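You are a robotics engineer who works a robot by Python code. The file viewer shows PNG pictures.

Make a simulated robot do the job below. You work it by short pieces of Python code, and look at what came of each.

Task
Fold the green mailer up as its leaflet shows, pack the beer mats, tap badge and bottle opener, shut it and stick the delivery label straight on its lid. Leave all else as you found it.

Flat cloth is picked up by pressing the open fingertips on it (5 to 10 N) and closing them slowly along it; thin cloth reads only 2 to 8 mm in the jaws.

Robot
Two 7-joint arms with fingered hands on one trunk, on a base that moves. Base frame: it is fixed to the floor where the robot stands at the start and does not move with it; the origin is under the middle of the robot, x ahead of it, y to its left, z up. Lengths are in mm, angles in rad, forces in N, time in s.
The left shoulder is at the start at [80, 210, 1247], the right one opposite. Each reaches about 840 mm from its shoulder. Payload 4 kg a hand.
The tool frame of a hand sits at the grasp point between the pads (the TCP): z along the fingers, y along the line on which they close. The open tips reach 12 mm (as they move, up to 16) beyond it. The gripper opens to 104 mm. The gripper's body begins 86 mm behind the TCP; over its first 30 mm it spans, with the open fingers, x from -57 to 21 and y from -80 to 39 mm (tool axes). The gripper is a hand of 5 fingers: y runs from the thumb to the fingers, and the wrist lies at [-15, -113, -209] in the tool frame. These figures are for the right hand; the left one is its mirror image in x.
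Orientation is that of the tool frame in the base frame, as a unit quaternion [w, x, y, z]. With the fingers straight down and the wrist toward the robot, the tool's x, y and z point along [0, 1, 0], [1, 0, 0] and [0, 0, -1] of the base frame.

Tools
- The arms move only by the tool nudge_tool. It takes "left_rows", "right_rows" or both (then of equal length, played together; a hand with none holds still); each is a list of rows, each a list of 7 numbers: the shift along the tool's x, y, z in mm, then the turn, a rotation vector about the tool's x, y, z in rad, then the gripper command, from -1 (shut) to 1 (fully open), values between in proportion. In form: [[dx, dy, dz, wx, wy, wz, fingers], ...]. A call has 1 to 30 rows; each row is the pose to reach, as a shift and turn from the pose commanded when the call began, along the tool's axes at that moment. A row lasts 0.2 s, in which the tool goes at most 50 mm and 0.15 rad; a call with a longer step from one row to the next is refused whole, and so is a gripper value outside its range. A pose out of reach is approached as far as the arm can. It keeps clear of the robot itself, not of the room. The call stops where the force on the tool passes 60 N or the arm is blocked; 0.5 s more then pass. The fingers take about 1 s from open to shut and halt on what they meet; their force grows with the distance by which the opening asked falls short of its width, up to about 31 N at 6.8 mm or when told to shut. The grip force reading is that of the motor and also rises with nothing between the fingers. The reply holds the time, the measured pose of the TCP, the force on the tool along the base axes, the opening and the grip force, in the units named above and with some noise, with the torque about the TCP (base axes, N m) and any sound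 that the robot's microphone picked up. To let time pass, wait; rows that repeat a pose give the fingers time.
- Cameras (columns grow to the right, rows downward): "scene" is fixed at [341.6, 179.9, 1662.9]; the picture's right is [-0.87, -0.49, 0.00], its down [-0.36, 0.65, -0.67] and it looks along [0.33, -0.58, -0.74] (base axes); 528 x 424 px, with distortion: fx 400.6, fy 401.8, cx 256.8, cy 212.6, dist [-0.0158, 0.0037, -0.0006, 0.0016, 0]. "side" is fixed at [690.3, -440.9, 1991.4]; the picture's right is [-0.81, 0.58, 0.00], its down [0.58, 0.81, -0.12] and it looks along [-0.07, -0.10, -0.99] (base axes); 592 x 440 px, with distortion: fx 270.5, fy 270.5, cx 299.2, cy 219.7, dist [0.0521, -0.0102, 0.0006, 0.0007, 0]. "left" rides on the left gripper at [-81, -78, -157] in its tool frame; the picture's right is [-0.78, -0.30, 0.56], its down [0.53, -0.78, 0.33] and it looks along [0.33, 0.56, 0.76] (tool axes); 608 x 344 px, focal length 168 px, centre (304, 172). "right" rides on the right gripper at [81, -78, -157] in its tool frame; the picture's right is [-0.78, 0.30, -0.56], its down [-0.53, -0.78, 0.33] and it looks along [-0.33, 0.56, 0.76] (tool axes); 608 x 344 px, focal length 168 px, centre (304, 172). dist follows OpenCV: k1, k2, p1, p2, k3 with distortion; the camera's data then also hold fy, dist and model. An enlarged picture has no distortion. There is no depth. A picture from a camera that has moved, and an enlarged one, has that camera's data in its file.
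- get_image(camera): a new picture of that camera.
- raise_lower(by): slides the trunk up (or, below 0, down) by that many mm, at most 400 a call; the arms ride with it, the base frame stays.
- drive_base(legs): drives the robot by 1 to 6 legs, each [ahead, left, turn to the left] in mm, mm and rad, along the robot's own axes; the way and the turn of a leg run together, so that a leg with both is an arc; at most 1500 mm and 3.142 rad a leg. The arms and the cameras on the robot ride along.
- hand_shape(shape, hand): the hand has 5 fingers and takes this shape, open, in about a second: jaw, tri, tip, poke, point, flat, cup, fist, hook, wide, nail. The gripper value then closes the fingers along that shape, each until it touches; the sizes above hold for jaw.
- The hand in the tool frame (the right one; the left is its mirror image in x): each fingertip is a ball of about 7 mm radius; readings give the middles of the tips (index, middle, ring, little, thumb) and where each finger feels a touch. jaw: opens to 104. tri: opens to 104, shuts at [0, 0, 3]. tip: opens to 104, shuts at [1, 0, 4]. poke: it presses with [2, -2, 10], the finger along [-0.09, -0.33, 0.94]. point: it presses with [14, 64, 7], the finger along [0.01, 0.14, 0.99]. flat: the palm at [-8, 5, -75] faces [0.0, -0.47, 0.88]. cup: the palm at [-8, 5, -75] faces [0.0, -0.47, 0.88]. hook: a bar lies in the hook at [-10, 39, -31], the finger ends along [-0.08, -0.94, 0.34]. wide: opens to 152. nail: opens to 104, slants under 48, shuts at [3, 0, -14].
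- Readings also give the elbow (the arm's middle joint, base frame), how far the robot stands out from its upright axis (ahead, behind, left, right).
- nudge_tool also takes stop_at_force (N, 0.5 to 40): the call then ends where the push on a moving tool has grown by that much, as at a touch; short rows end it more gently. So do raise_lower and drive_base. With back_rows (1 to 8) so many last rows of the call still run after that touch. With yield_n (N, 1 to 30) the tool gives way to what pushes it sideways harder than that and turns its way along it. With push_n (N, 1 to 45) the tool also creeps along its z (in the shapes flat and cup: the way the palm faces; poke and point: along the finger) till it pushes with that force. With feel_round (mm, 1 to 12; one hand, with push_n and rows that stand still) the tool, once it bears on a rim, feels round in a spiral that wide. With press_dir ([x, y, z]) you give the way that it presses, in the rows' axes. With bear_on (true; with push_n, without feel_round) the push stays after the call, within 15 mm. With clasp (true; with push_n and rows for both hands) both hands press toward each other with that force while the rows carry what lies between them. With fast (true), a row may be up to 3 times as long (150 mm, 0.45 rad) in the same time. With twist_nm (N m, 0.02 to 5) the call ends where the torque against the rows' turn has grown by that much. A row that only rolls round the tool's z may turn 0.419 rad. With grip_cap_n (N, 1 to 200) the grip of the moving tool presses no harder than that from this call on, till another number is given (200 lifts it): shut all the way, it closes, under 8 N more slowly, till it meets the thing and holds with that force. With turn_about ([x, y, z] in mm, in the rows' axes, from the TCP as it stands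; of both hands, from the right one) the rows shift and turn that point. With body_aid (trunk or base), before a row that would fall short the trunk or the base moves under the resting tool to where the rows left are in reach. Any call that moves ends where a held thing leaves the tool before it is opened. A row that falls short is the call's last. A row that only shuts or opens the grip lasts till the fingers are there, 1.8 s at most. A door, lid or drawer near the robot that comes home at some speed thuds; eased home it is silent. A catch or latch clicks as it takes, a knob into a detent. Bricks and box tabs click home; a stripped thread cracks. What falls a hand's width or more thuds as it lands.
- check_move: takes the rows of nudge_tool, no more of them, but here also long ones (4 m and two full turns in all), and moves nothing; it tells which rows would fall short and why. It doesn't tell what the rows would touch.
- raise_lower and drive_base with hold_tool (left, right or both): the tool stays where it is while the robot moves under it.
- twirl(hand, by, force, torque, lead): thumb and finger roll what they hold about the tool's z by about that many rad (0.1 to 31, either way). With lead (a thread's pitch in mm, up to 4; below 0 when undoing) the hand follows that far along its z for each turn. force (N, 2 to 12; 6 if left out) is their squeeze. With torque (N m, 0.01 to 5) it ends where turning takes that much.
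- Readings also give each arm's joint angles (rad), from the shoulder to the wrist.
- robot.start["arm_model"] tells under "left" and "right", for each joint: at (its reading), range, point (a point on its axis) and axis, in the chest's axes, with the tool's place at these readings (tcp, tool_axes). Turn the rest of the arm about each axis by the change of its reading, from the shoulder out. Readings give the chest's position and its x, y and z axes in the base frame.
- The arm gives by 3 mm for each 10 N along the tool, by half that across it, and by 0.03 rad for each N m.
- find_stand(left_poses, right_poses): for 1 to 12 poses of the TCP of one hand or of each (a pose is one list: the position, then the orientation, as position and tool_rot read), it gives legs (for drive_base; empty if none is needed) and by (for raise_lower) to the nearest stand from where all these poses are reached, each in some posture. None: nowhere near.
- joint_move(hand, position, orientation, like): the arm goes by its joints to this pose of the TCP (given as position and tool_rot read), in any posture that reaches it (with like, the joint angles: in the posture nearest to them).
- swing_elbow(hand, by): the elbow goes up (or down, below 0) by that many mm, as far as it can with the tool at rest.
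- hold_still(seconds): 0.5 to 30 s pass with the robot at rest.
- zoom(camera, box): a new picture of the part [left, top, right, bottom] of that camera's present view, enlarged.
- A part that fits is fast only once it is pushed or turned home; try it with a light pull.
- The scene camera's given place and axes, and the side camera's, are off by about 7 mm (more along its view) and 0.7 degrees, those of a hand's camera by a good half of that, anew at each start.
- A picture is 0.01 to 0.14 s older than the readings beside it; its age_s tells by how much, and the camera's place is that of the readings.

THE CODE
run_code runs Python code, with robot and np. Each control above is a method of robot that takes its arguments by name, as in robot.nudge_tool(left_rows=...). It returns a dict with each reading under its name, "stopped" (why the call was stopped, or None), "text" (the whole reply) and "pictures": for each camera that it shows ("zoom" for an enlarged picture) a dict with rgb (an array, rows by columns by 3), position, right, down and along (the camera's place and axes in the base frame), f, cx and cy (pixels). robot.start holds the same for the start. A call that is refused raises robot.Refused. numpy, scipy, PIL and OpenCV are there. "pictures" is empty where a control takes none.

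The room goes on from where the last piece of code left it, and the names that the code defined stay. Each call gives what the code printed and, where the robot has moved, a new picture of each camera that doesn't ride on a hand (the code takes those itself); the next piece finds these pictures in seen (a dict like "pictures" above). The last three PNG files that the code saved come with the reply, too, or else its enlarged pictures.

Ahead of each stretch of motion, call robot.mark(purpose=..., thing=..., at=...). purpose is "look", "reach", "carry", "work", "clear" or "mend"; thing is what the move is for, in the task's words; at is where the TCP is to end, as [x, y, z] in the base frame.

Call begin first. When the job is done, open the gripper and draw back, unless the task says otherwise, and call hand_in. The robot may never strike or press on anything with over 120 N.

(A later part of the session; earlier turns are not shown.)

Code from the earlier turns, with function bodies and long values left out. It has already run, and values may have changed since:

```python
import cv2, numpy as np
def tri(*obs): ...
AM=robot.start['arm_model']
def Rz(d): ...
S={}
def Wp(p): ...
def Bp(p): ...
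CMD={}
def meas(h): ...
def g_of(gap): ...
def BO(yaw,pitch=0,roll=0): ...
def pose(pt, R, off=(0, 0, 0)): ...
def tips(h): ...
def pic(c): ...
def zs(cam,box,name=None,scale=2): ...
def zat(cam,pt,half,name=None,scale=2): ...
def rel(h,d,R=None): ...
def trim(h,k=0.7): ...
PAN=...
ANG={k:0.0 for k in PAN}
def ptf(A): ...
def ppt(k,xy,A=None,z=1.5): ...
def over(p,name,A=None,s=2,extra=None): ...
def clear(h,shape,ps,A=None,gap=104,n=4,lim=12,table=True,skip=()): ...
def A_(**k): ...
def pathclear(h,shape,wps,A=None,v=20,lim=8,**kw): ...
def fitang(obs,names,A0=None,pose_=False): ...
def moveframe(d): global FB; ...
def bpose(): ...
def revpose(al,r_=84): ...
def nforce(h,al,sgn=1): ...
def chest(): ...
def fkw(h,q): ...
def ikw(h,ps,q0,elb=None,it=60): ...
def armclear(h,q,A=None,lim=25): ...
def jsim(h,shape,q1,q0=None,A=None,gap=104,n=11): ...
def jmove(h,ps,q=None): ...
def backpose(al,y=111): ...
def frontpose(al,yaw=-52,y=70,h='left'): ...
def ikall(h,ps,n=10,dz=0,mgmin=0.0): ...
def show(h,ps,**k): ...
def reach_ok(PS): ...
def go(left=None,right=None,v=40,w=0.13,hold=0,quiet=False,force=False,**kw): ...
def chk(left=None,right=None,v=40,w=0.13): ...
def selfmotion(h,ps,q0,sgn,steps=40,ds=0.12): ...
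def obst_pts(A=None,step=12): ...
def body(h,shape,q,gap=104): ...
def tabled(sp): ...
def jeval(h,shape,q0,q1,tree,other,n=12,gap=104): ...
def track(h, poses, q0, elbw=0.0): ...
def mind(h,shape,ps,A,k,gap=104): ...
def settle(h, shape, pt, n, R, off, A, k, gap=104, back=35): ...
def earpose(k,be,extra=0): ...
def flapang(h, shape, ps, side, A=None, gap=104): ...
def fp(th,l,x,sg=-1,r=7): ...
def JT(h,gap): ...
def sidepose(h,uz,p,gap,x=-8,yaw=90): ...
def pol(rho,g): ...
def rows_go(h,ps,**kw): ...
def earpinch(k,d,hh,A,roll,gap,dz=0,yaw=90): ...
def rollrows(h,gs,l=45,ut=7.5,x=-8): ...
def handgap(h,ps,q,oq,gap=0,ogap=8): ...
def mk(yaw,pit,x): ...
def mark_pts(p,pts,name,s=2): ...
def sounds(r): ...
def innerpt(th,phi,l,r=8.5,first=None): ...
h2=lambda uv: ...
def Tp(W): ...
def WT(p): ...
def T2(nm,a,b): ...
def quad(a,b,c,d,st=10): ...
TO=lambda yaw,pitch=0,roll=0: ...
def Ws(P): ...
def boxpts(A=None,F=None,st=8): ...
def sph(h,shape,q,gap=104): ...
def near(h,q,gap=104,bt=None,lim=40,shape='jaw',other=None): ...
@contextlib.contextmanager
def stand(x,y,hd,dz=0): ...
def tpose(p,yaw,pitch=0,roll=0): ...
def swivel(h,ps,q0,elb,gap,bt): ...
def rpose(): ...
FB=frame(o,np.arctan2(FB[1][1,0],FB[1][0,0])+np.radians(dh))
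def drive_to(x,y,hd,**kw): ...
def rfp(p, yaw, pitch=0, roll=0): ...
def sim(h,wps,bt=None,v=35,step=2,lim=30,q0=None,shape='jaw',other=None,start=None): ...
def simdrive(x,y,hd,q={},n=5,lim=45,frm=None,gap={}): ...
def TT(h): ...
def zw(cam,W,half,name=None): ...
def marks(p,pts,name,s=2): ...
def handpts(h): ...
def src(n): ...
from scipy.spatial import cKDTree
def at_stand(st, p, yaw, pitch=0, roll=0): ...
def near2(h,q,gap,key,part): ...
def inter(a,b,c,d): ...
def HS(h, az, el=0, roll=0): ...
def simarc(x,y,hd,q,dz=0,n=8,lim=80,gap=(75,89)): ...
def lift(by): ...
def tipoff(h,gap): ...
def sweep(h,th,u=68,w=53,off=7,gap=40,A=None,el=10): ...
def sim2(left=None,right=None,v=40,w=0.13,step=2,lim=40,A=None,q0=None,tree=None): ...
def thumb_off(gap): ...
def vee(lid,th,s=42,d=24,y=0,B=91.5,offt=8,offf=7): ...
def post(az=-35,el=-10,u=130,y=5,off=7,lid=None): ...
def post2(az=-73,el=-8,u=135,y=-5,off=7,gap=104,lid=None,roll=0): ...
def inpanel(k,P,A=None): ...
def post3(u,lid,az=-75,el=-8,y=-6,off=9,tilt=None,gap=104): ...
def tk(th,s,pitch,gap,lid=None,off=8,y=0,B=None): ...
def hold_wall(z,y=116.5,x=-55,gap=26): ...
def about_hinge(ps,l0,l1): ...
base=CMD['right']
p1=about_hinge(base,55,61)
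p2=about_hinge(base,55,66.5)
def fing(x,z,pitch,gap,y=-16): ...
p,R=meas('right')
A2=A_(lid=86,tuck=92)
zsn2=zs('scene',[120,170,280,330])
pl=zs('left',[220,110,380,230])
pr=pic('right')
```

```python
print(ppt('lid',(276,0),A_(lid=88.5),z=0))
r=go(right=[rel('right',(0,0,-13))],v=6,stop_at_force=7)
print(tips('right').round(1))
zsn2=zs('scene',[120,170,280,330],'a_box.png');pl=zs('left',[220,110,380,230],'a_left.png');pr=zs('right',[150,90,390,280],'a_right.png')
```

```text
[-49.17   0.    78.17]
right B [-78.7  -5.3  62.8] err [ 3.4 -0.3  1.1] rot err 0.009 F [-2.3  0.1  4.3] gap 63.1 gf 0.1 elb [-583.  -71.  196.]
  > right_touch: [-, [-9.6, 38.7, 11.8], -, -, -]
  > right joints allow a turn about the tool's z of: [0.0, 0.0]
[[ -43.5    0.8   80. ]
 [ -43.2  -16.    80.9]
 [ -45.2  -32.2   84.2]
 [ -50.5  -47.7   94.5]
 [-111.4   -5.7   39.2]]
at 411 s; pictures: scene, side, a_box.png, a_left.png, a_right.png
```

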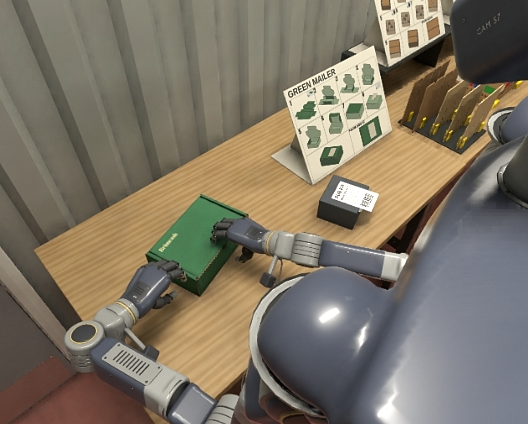

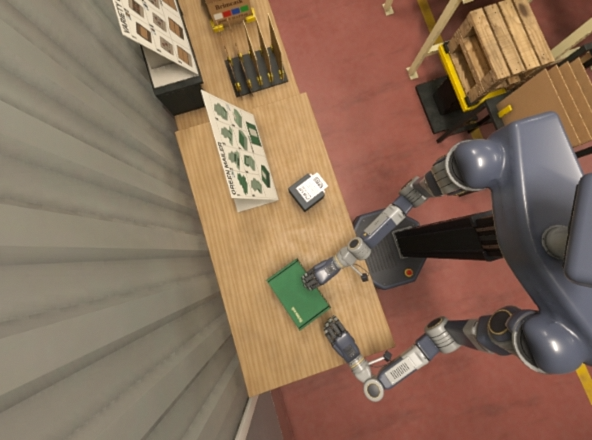

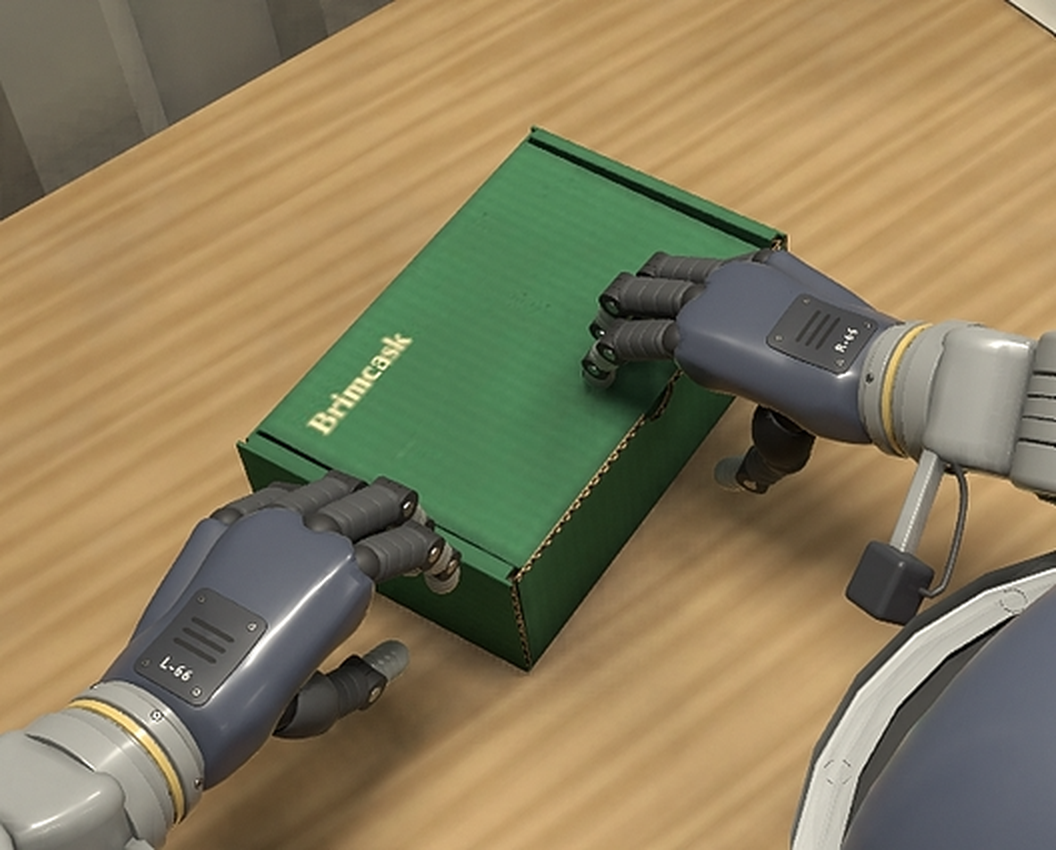

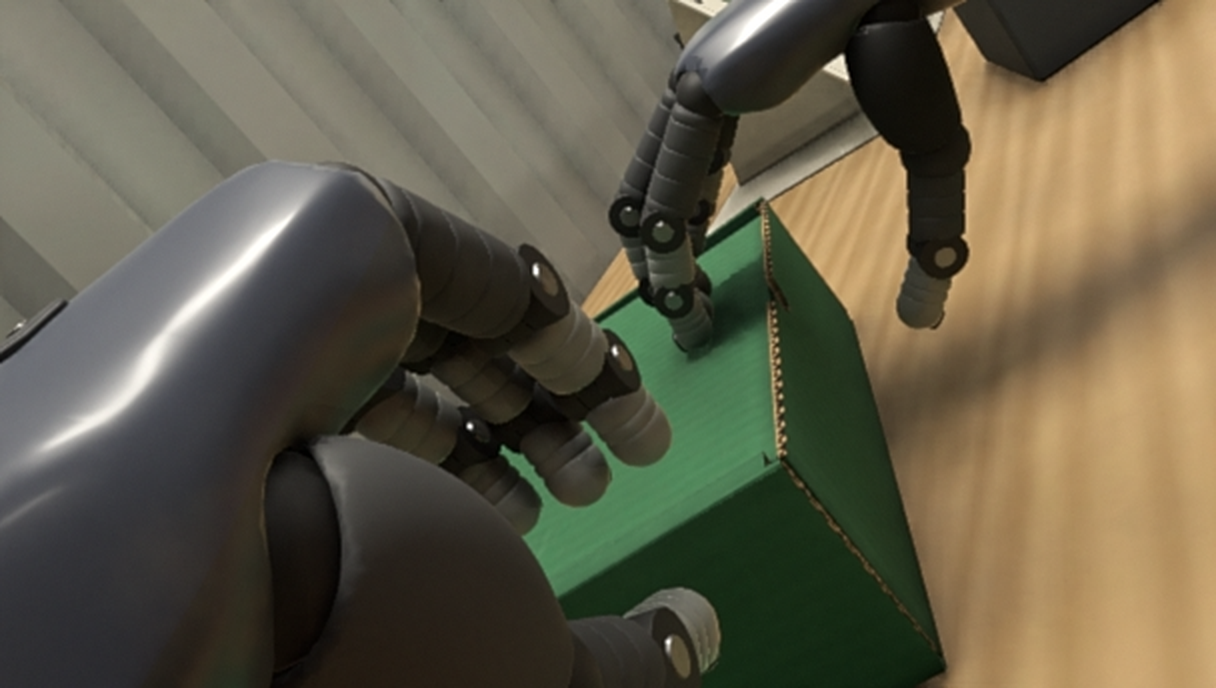

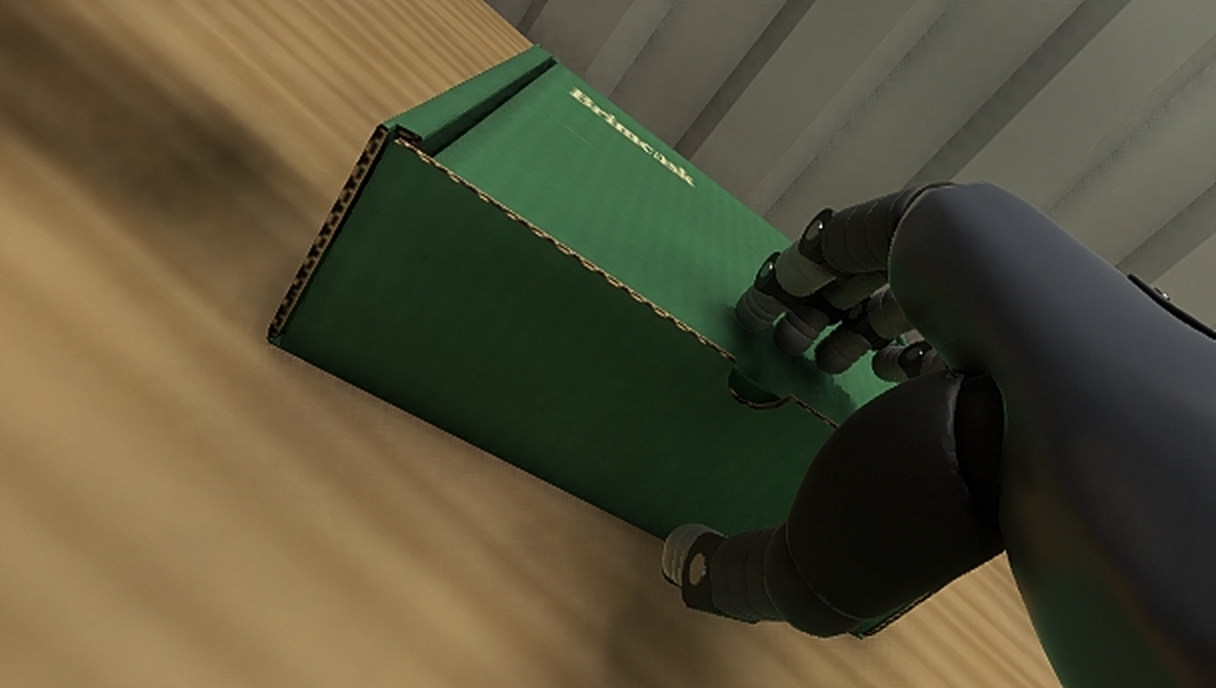

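```python
ANG['lid']=88.5;ANG['tuck']=90;ANG['wL']=90;ANG['wR']=90
pS=zat('scene',(0,0,60),75,'a.png'); over(pS,'a.png')
pD=zat('side',(0,0,60),50,'b.png'); over(pD,'b.png')
pl=pic('left'); over(pl,'c.png')
print(PAN['lid'],PAN['base'])
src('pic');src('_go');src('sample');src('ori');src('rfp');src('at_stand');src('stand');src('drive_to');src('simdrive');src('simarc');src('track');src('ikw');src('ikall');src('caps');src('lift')
```

```text
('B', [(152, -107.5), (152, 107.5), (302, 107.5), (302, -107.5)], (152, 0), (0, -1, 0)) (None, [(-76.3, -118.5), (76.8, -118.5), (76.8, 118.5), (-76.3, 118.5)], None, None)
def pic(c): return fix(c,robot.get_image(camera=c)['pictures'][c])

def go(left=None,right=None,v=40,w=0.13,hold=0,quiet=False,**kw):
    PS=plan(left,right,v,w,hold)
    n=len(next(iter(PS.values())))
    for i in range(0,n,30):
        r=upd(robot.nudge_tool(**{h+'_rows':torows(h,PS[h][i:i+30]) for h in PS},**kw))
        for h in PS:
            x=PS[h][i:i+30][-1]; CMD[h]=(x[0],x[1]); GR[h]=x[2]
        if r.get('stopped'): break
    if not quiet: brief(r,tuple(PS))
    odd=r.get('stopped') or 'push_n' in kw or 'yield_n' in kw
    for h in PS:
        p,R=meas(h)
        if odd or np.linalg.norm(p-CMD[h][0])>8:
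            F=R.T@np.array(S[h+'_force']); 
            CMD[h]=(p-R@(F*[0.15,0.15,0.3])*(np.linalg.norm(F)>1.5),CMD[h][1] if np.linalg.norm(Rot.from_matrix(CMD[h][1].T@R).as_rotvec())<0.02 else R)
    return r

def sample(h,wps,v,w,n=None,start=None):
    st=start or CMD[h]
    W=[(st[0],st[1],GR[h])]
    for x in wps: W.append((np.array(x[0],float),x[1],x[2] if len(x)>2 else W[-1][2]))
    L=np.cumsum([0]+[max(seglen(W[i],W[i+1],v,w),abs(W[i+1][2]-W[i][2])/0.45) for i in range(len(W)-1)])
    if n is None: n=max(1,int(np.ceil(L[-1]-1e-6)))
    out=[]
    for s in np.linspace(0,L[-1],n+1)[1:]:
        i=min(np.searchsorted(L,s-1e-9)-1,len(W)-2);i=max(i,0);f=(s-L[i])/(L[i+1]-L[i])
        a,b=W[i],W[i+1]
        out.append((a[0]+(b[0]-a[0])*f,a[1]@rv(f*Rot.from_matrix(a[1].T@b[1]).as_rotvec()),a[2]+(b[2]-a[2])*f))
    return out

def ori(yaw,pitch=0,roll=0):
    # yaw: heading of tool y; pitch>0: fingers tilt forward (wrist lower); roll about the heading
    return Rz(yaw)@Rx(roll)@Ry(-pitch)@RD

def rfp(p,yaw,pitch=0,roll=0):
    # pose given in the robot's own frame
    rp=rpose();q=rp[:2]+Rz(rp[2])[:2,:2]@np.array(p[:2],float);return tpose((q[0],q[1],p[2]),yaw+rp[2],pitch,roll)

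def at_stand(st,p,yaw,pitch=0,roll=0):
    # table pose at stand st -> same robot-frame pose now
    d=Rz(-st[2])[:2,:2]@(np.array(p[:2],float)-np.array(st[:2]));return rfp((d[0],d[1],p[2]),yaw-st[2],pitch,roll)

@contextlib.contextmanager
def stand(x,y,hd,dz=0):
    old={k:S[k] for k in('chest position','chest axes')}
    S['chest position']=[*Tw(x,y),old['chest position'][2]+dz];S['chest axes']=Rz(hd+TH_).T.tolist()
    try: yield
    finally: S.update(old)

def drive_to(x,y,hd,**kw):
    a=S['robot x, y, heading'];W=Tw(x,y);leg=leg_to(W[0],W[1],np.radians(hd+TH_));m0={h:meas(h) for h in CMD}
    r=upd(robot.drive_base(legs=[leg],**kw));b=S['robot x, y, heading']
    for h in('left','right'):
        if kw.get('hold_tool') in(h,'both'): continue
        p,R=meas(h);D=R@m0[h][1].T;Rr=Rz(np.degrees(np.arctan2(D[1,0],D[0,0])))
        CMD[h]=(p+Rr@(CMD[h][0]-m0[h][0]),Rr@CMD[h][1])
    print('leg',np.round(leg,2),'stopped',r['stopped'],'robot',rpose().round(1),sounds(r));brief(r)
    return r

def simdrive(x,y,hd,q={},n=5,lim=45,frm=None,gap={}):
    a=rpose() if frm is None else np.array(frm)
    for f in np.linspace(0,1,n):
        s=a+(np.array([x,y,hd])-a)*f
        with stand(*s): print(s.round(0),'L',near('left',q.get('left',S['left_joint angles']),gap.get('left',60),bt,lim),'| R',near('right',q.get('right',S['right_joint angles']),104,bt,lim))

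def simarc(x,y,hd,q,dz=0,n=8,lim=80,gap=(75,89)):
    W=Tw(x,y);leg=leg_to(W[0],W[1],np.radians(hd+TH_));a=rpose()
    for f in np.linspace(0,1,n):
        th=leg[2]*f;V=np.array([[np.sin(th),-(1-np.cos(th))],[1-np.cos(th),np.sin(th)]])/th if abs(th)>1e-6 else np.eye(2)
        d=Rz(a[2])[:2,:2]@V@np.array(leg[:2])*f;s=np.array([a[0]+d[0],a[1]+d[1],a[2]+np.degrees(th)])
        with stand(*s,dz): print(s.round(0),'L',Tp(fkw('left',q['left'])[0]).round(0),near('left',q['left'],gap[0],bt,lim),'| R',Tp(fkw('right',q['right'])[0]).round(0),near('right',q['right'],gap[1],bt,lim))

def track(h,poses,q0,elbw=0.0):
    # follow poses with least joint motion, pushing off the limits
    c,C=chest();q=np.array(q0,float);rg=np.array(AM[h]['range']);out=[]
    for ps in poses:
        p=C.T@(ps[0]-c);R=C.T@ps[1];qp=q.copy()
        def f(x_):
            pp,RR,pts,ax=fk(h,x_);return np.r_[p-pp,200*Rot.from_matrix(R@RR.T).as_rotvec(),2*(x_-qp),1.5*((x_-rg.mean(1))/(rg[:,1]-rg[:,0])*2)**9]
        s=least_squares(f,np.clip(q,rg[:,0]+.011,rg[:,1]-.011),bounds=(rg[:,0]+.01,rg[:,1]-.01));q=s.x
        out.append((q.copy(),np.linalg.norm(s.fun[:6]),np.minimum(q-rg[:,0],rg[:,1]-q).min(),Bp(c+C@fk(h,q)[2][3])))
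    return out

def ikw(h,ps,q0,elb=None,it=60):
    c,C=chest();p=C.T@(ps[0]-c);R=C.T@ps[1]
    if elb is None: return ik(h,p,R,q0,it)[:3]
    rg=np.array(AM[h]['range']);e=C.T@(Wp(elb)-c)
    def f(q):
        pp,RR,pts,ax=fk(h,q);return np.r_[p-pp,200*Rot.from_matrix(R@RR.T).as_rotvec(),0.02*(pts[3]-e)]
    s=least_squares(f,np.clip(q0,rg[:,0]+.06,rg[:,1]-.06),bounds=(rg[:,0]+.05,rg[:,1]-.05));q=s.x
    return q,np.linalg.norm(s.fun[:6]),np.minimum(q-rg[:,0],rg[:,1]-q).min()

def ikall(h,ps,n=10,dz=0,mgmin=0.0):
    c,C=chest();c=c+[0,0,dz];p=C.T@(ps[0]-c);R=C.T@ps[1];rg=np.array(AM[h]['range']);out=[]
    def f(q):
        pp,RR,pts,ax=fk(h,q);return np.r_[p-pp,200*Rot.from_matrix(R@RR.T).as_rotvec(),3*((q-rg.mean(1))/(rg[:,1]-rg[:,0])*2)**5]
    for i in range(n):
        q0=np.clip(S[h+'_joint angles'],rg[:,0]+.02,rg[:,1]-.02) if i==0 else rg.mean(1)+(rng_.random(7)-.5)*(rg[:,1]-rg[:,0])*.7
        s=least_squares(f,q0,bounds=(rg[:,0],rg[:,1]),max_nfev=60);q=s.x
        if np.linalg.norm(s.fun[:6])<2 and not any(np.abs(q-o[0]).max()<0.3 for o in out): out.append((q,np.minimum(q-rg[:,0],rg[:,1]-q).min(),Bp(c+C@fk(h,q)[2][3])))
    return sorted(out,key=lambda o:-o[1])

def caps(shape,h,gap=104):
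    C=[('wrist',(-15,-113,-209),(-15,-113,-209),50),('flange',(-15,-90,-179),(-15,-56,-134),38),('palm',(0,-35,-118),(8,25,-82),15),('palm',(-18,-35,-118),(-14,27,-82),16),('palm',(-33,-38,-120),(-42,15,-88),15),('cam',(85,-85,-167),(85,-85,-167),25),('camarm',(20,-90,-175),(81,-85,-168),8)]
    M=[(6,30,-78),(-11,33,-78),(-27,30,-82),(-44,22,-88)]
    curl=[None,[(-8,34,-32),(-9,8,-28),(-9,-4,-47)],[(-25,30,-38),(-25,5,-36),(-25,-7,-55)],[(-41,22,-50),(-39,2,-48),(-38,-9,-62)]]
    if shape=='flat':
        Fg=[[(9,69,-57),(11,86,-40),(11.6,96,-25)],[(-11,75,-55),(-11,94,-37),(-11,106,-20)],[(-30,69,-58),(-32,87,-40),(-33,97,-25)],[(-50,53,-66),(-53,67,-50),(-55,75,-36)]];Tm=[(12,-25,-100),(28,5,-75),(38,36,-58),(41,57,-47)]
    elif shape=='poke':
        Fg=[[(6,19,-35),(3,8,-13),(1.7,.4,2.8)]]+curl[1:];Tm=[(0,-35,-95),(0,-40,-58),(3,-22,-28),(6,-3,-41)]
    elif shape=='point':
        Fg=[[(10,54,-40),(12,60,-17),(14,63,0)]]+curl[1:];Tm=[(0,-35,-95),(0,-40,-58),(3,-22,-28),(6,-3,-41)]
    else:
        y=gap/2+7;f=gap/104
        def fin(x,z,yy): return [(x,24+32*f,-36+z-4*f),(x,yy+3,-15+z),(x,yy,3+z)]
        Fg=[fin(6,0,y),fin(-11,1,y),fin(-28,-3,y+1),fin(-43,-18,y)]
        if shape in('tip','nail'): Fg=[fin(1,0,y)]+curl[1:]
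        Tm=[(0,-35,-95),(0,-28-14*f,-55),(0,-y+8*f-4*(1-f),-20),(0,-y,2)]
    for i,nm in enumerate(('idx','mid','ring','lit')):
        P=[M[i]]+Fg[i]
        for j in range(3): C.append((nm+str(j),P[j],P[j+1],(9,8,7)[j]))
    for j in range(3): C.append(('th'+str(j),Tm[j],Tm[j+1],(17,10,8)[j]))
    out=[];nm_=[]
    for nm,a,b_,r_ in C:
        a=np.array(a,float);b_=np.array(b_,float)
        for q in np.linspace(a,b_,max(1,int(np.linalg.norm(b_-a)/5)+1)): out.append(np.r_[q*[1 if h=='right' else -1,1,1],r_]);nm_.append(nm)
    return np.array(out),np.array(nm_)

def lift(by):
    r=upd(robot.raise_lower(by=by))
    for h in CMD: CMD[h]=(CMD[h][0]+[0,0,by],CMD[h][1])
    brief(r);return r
at 411 s; pictures: a.png, b.png, c.png
```

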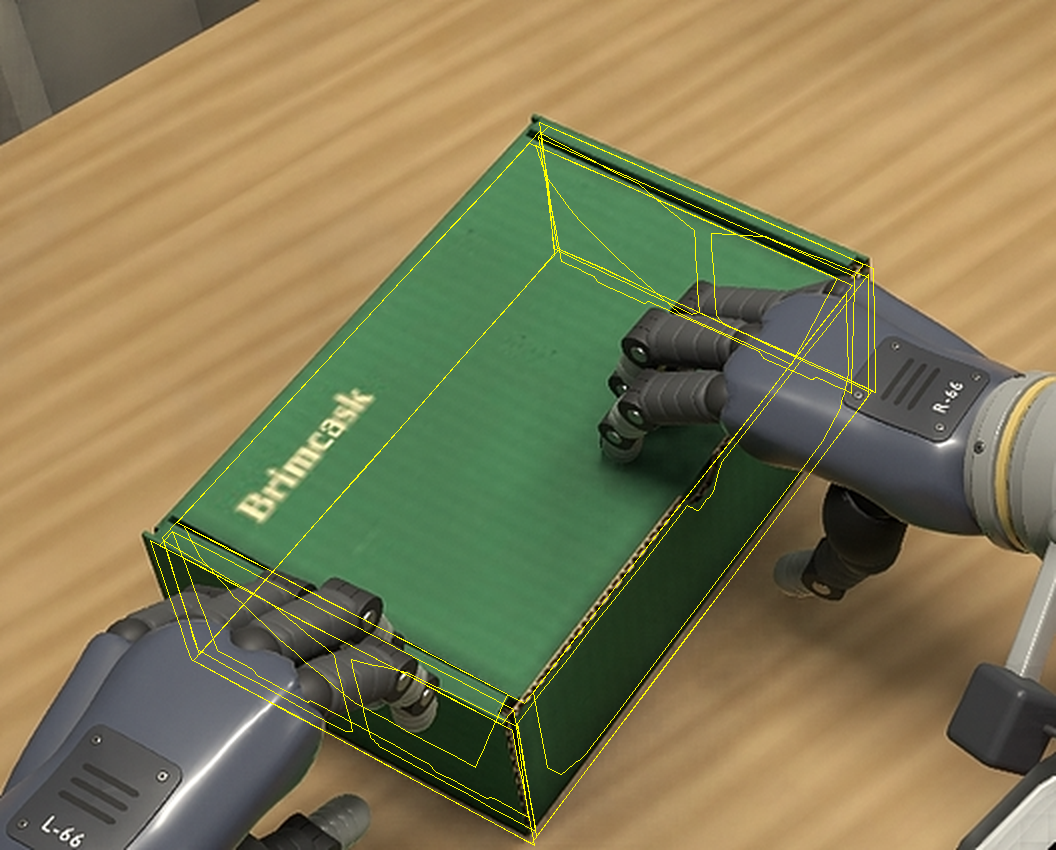

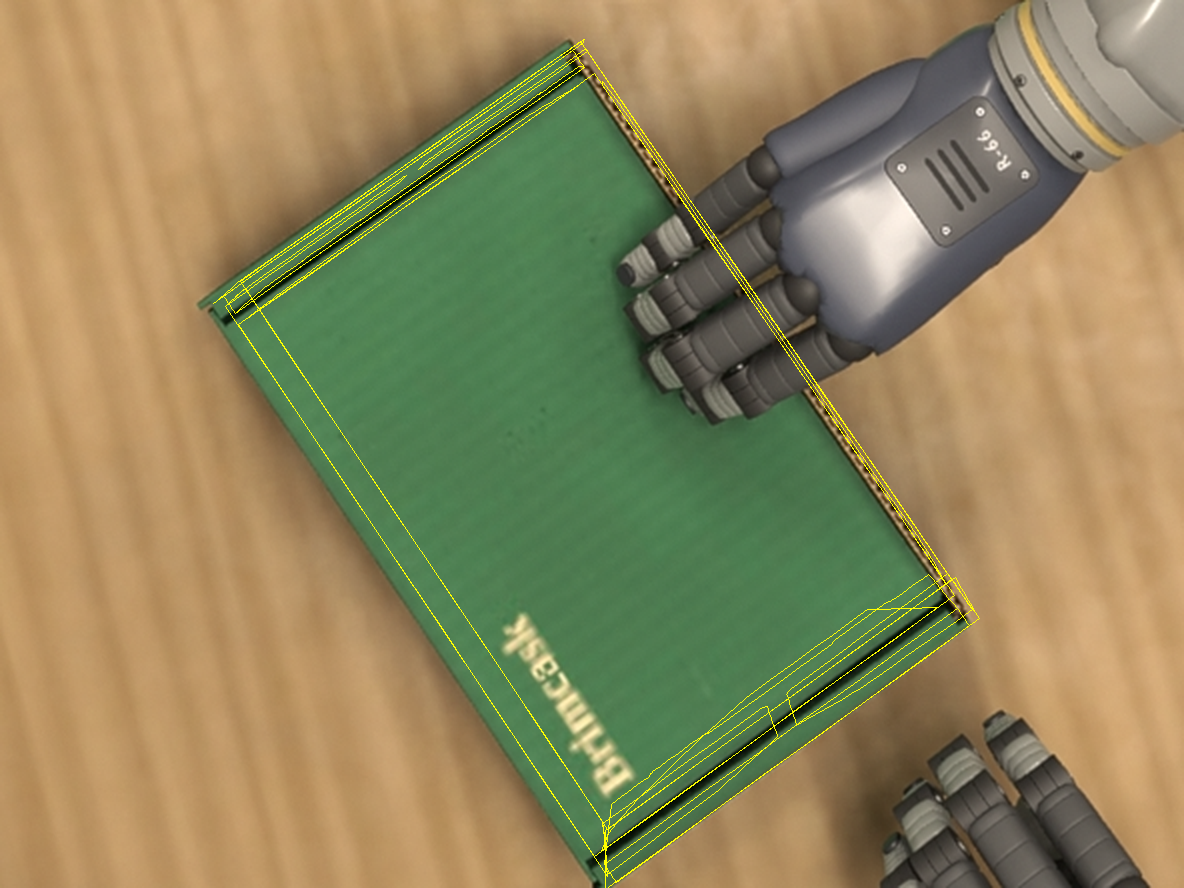

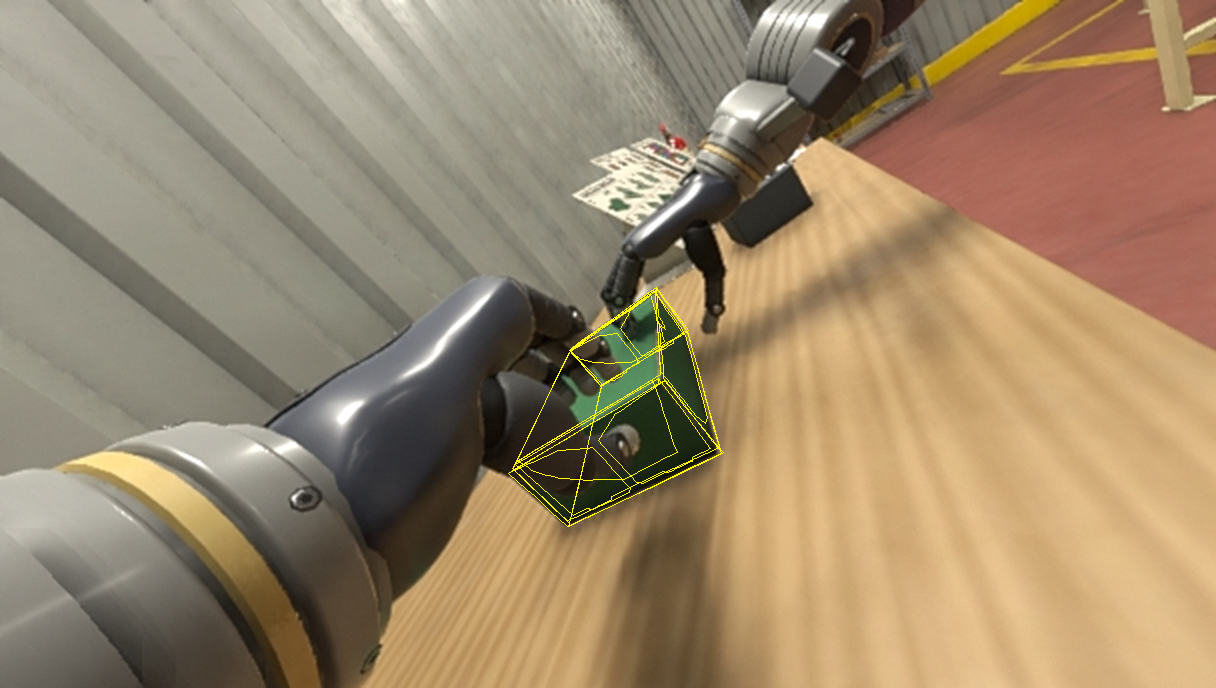

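```python
bt=cKDTree(boxpts())
print(np.round(AM['right']['range'],2)); print(np.round(S['right_joint angles'],2), np.round(S['left_joint angles'],2)); print(S['trunk travel left (down, up)'])
LB=np.array([[194,-756],[168,-685],[60.5,-724.5],[87,-793]])
mid=(LB[2]+LB[3])/2;u=((LB[0]+LB[1])/2-mid);u/=np.linalg.norm(u);ly=np.degrees(np.arctan2(u[1],u[0]));print(mid,ly)
g=mid+u*10
for dz in(0,-100,-200):
  for pit in(60,70,80):
    o=ikall('right',tpose((g[0],g[1],76.5),ly,pit),8,dz)
    print('pick dz',dz,'pitch',pit,[(np.round(x[0],2).tolist(),round(x[1],2),Tp(Wp(x[2])).round(0).tolist()) for x in o[:1]])
  for pit in(60,70):
    t=np.radians(90-pit);P=(57-104*np.cos(t),-21,78+104*np.sin(t))
    o=ikall('right',(Wp(P),BO(0,pit)),8,dz)
    print('place dz',dz,'pitch',pit,[(np.round(x[0],2).tolist(),round(x[1],2),Tp(Wp(x[2])).round(0).tolist()) for x in o[:1]])
  for pit in(80,70):
    R=TO(ly,pit)@Rz(180);R=TO(ly,180-pit)@Rz(180)
    R=TO(ly,pit)@Rz(180)
    o=ikall('right',(WT((g[0],g[1],76.5)),R),8,dz)
    print('palm-up pick dz',dz,'pitch',pit,[(np.round(x[0],2).tolist(),round(x[1],2),Tp(Wp(x[2])).round(0).tolist()) for x in o[:1]])
pL=zw('scene',WT((130,-740,76)),40,'a.png')
pLd=zw('side',WT((130,-740,76)),35,'b.png')
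pLf=zw('scene',WT((350,-950,130)),70,'c.png')
```

```text
[[-1.87  1.87]
 [-1.15  2.16]
 [-2.57  2.57]
 [ 0.03  2.57]
 [-2.86  2.86]
 [-2.01  2.01]
 [-3.    3.  ]]
[-0.11 -0.01 -0.39  1.46 -0.6  -0.29  0.63] [ 0.75  0.38 -0.44  1.12  1.47 -1.57 -1.68]
[-650.0, 190.0]
[  73.75 -758.75] 19.628438246904047
pick dz 0 pitch 60 [([-0.89, -0.52, 1.34, 1.0, -0.61, 1.33, 0.91], np.float64(0.63), [-316.0, -667.0, 239.0])]
pick dz 0 pitch 70 [([-1.1, -0.55, 1.31, 0.77, -0.28, 1.51, 0.71], np.float64(0.5), [-295.0, -695.0, 243.0])]
pick dz 0 pitch 80 [([-1.41, -0.52, 1.43, 0.46, -0.07, 1.78, 0.61], np.float64(0.23), [-250.0, -707.0, 237.0])]
place dz 0 pitch 60 [([0.6, 0.13, -1.19, 1.25, 0.66, 0.45, -0.52], np.float64(1.21), [-186.0, -597.0, 198.0])]
place dz 0 pitch 70 [([0.3, 0.15, -0.92, 1.0, 0.44, 0.8, -0.28], np.float64(0.97), [-175.0, -589.0, 198.0])]
palm-up pick dz 0 pitch 80 [([-0.45, -0.35, 1.24, 1.65, 1.05, -1.26, 1.86], np.float64(0.74), [-309.0, -590.0, 217.0])]
palm-up pick dz 0 pitch 70 [([-0.5, -0.22, 1.33, 1.73, 0.75, -1.45, 1.96], np.float64(0.56), [-272.0, -577.0, 204.0])]
pick dz -100 pitch 60 [([-0.63, -0.5, 1.37, 1.42, -0.85, 1.25, 1.28], np.float64(0.65), [-334.0, -630.0, 135.0])]
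pick dz -100 pitch 70 [([-0.72, -0.52, 1.32, 1.26, -0.58, 1.34, 1.07], np.float64(0.63), [-333.0, -645.0, 139.0])]
pick dz -100 pitch 80 [([-0.84, -0.24, 1.77, 1.09, 2.32, -1.63, -2.0], np.float64(0.38), [-262.0, -599.0, 104.0])]
place dz -100 pitch 60 [([-0.61, 0.05, 0.18, 1.59, 1.08, 0.11, -1.1], np.float64(0.97), [-207.0, -563.0, 96.0])]
place dz -100 pitch 70 [([-0.29, 0.02, -0.16, 1.42, 0.27, 0.44, -0.27], np.float64(1.14), [-212.0, -569.0, 96.0])]
palm-up pick dz -100 pitch 80 [([-0.71, -0.61, 1.41, 1.91, -1.94, 1.3, -0.94], np.float64(0.55), [-349.0, -656.0, 151.0])]
palm-up pick dz -100 pitch 70 [([-0.89, -0.57, 1.57, 1.96, 1.02, -1.49, 2.36], np.float64(0.52), [-322.0, -672.0, 144.0])]
pick dz -200 pitch 60 [([-0.63, -0.38, 1.65, 1.71, 2.04, -1.32, -1.43], np.float64(0.68), [-302.0, -608.0, 16.0])]
pick dz -200 pitch 70 [([-0.6, -0.5, 1.44, 1.6, -0.75, 1.24, 1.43], np.float64(0.66), [-334.0, -624.0, 34.0])]
pick dz -200 pitch 80 [([-0.64, -0.5, 1.38, 1.48, -0.53, 1.31, 1.23], np.float64(0.66), [-332.0, -631.0, 34.0])]
place dz -200 pitch 60 [([-0.41, 0.15, -0.03, 1.83, -0.37, -0.31, 0.34], np.float64(0.73), [-176.0, -554.0, -3.0])]
place dz -200 pitch 70 [([-0.52, 0.06, 0.08, 1.72, 0.88, 0.13, -0.91], np.float64(0.84), [-203.0, -562.0, -5.0])]
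palm-up pick dz -200 pitch 80 [([1.59, 0.3, -0.52, 2.07, -2.14, 1.96, -0.87], np.float64(0.05), [-214.0, -635.0, 5.0])]
palm-up pick dz -200 pitch 70 [([0.05, 1.8, 1.9, 2.08, -1.27, -1.64, 0.62], np.float64(0.37), [91.0, -568.0, 370.0])]
at 411 s; pictures: a.png, b.png, c.png
```

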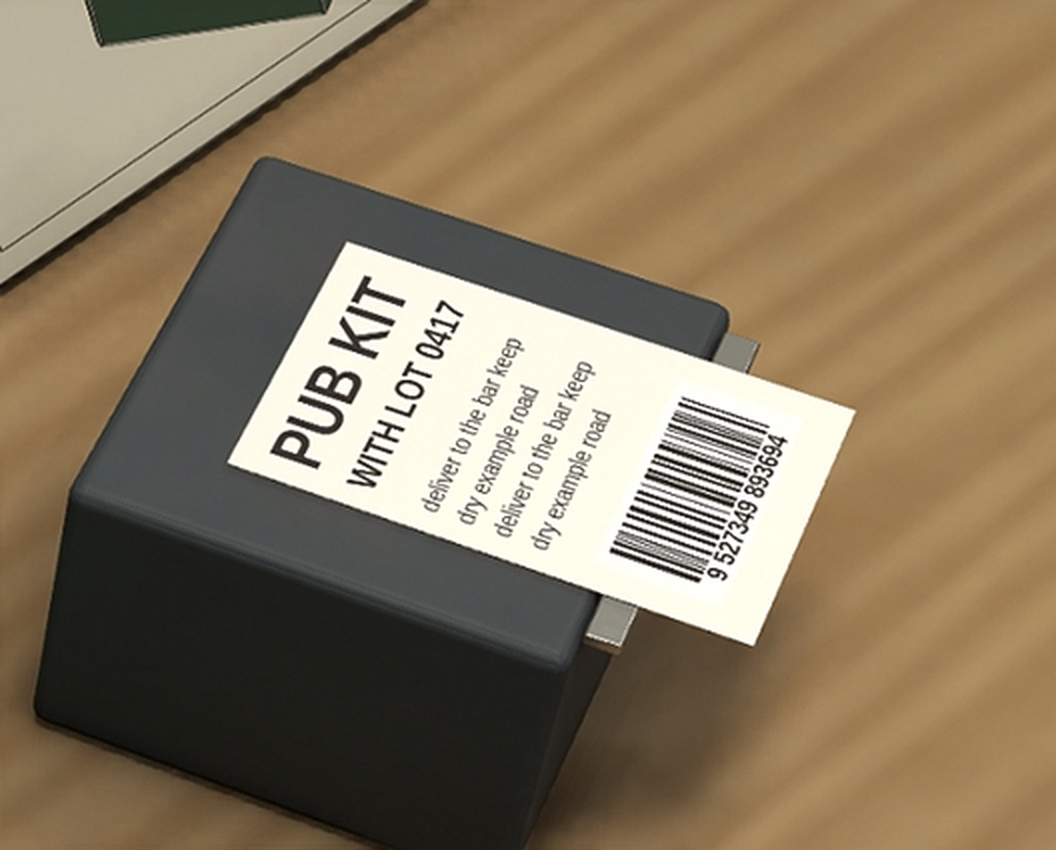

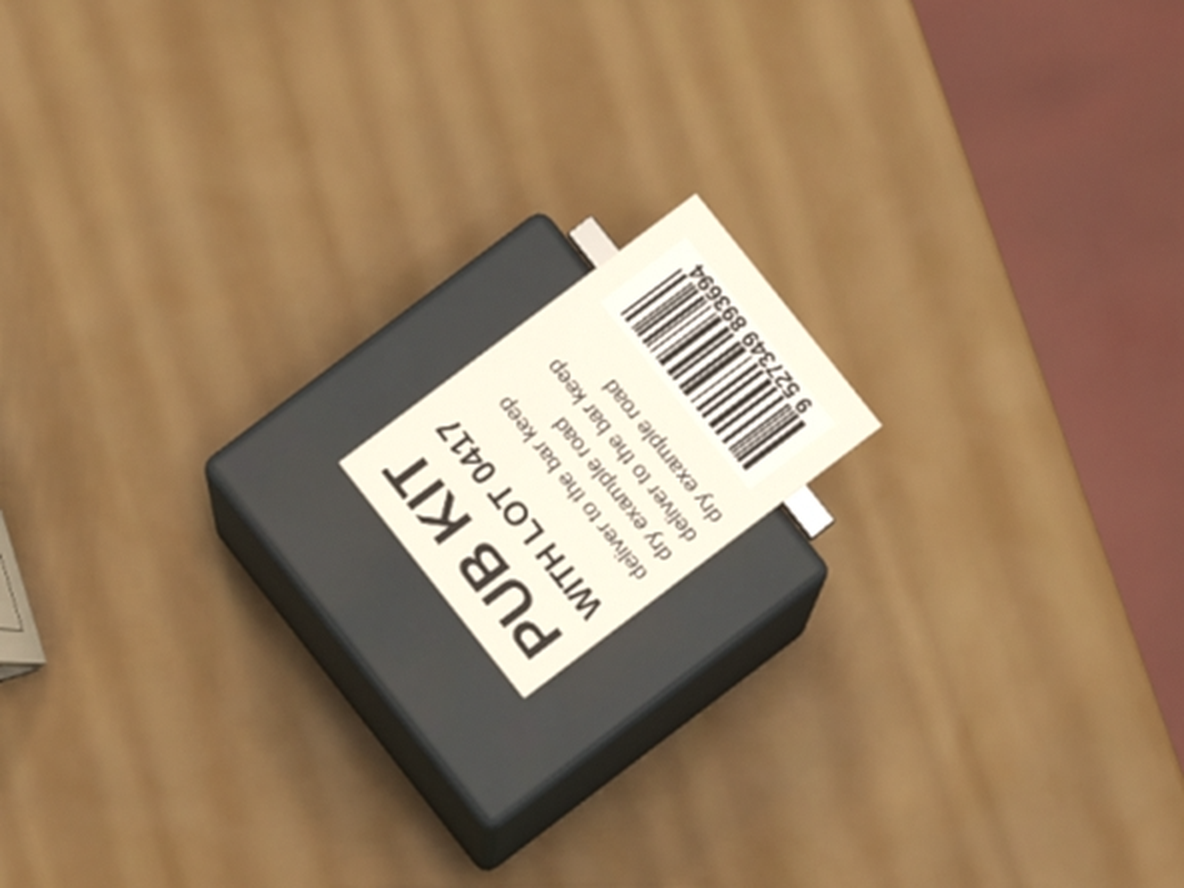

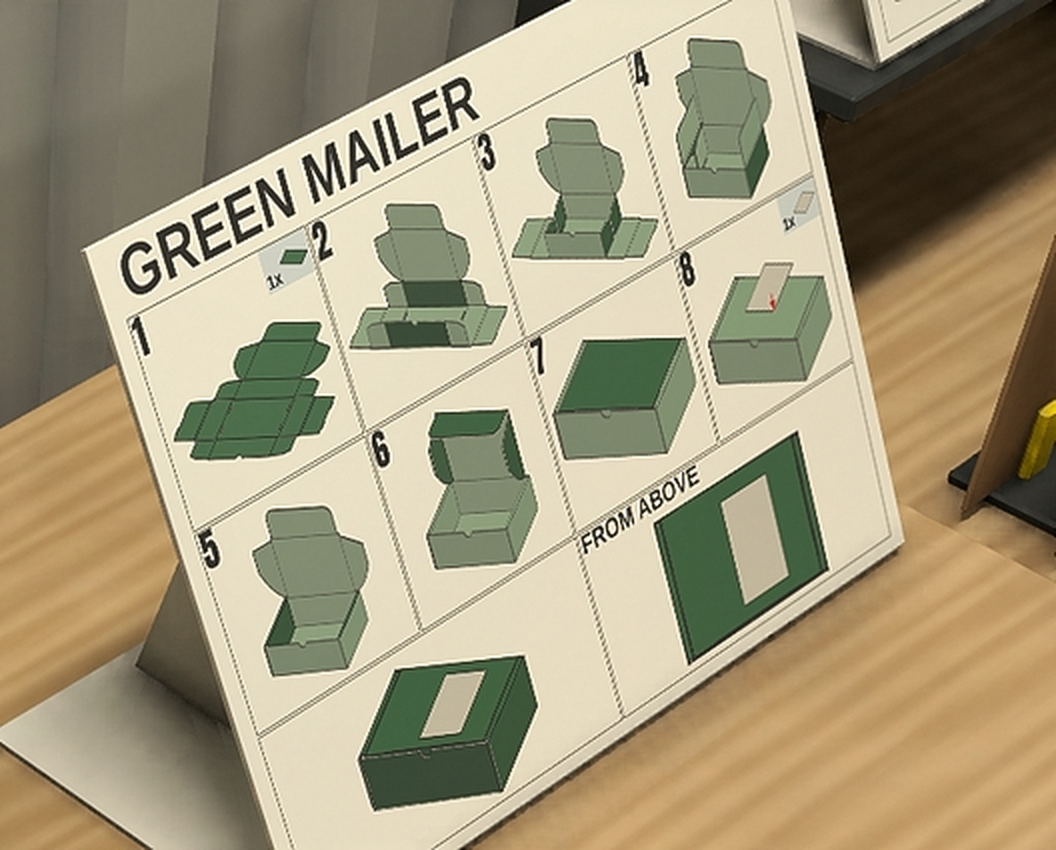

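```python
def h2_(u): return (np.array(u,float)+.5)/2-.5
obsS=dict(TL=(228,463),TR=(346,242),BR=(856,410),BL=(754,646))
obsD=dict(TL=(526,697),TR=(339,463),BR=(696,194),BL=(882,425))
LBW={}
for k in obsS:
    X,e=tri((pL,h2_(obsS[k])),(pLd,h2_(obsD[k])));LBW[k]=X;print(k,Tp(X).round(1),e)
for a,b in(('BL','TL'),('BR','TR'),('BL','BR'),('TL','TR')):
    d=Tp(LBW[b])-Tp(LBW[a]);print(a,b,np.linalg.norm(d).round(1),np.degrees(np.arctan2(d[1],d[0])).round(1))
p1=rel('right',(0,0,30));p2=rel('right',(-10,-40,60))
sim2(right=[p1,p2],v=25,step=1)
robot.mark(purpose='clear',thing='lid of the green mailer',at=[float(x) for x in p2[0]])
r=go(right=[p1,p2],v=22)
trim('right',0.9)
pS=zat('scene',(0,0,60),75,'a.png')
pD=zat('side',(0,0,60),50,'b.png')
pl=zat('left',(0,0,60),90,'c.png')
```

```text
TL [ 168.  -684.1   76.8] [0.2, 0.2]
TR [ 194.  -755.9   76.4] [0.0, 0.0]
BR [  86.2 -794.    77.1] [0.0, 0.0]
BL [  60.7 -722.5   76.7] [0.1, 0.1]
BL TL 114.0 19.7
BR TR 114.3 19.5
BL BR 75.9 -70.3
TL TR 76.3 -70.1
0 R[-82.  -5.  82.] e0 m1.04 box:16(mid2) | 
1 R[-84. -13.  98.] e0 m0.98 box:31(th2) | 
2 R[-88. -29. 110.] e0 m0.92 box:36(th2) | 
3 R[-92. -45. 122.] e0 m0.87  | 
right B [-90.8 -47.  122.8] err [ 1.4 -2.   1.1] rot err 0.006 F [-0.1  0.1 -0.5] gap 62.6 gf 0.0 elb [-595.  -65.  198.]
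  > right joints allow a turn about the tool's z of: [0.0, 0.0]
at 412 s; pictures: scene, side, a.png, b.png, c.png
```

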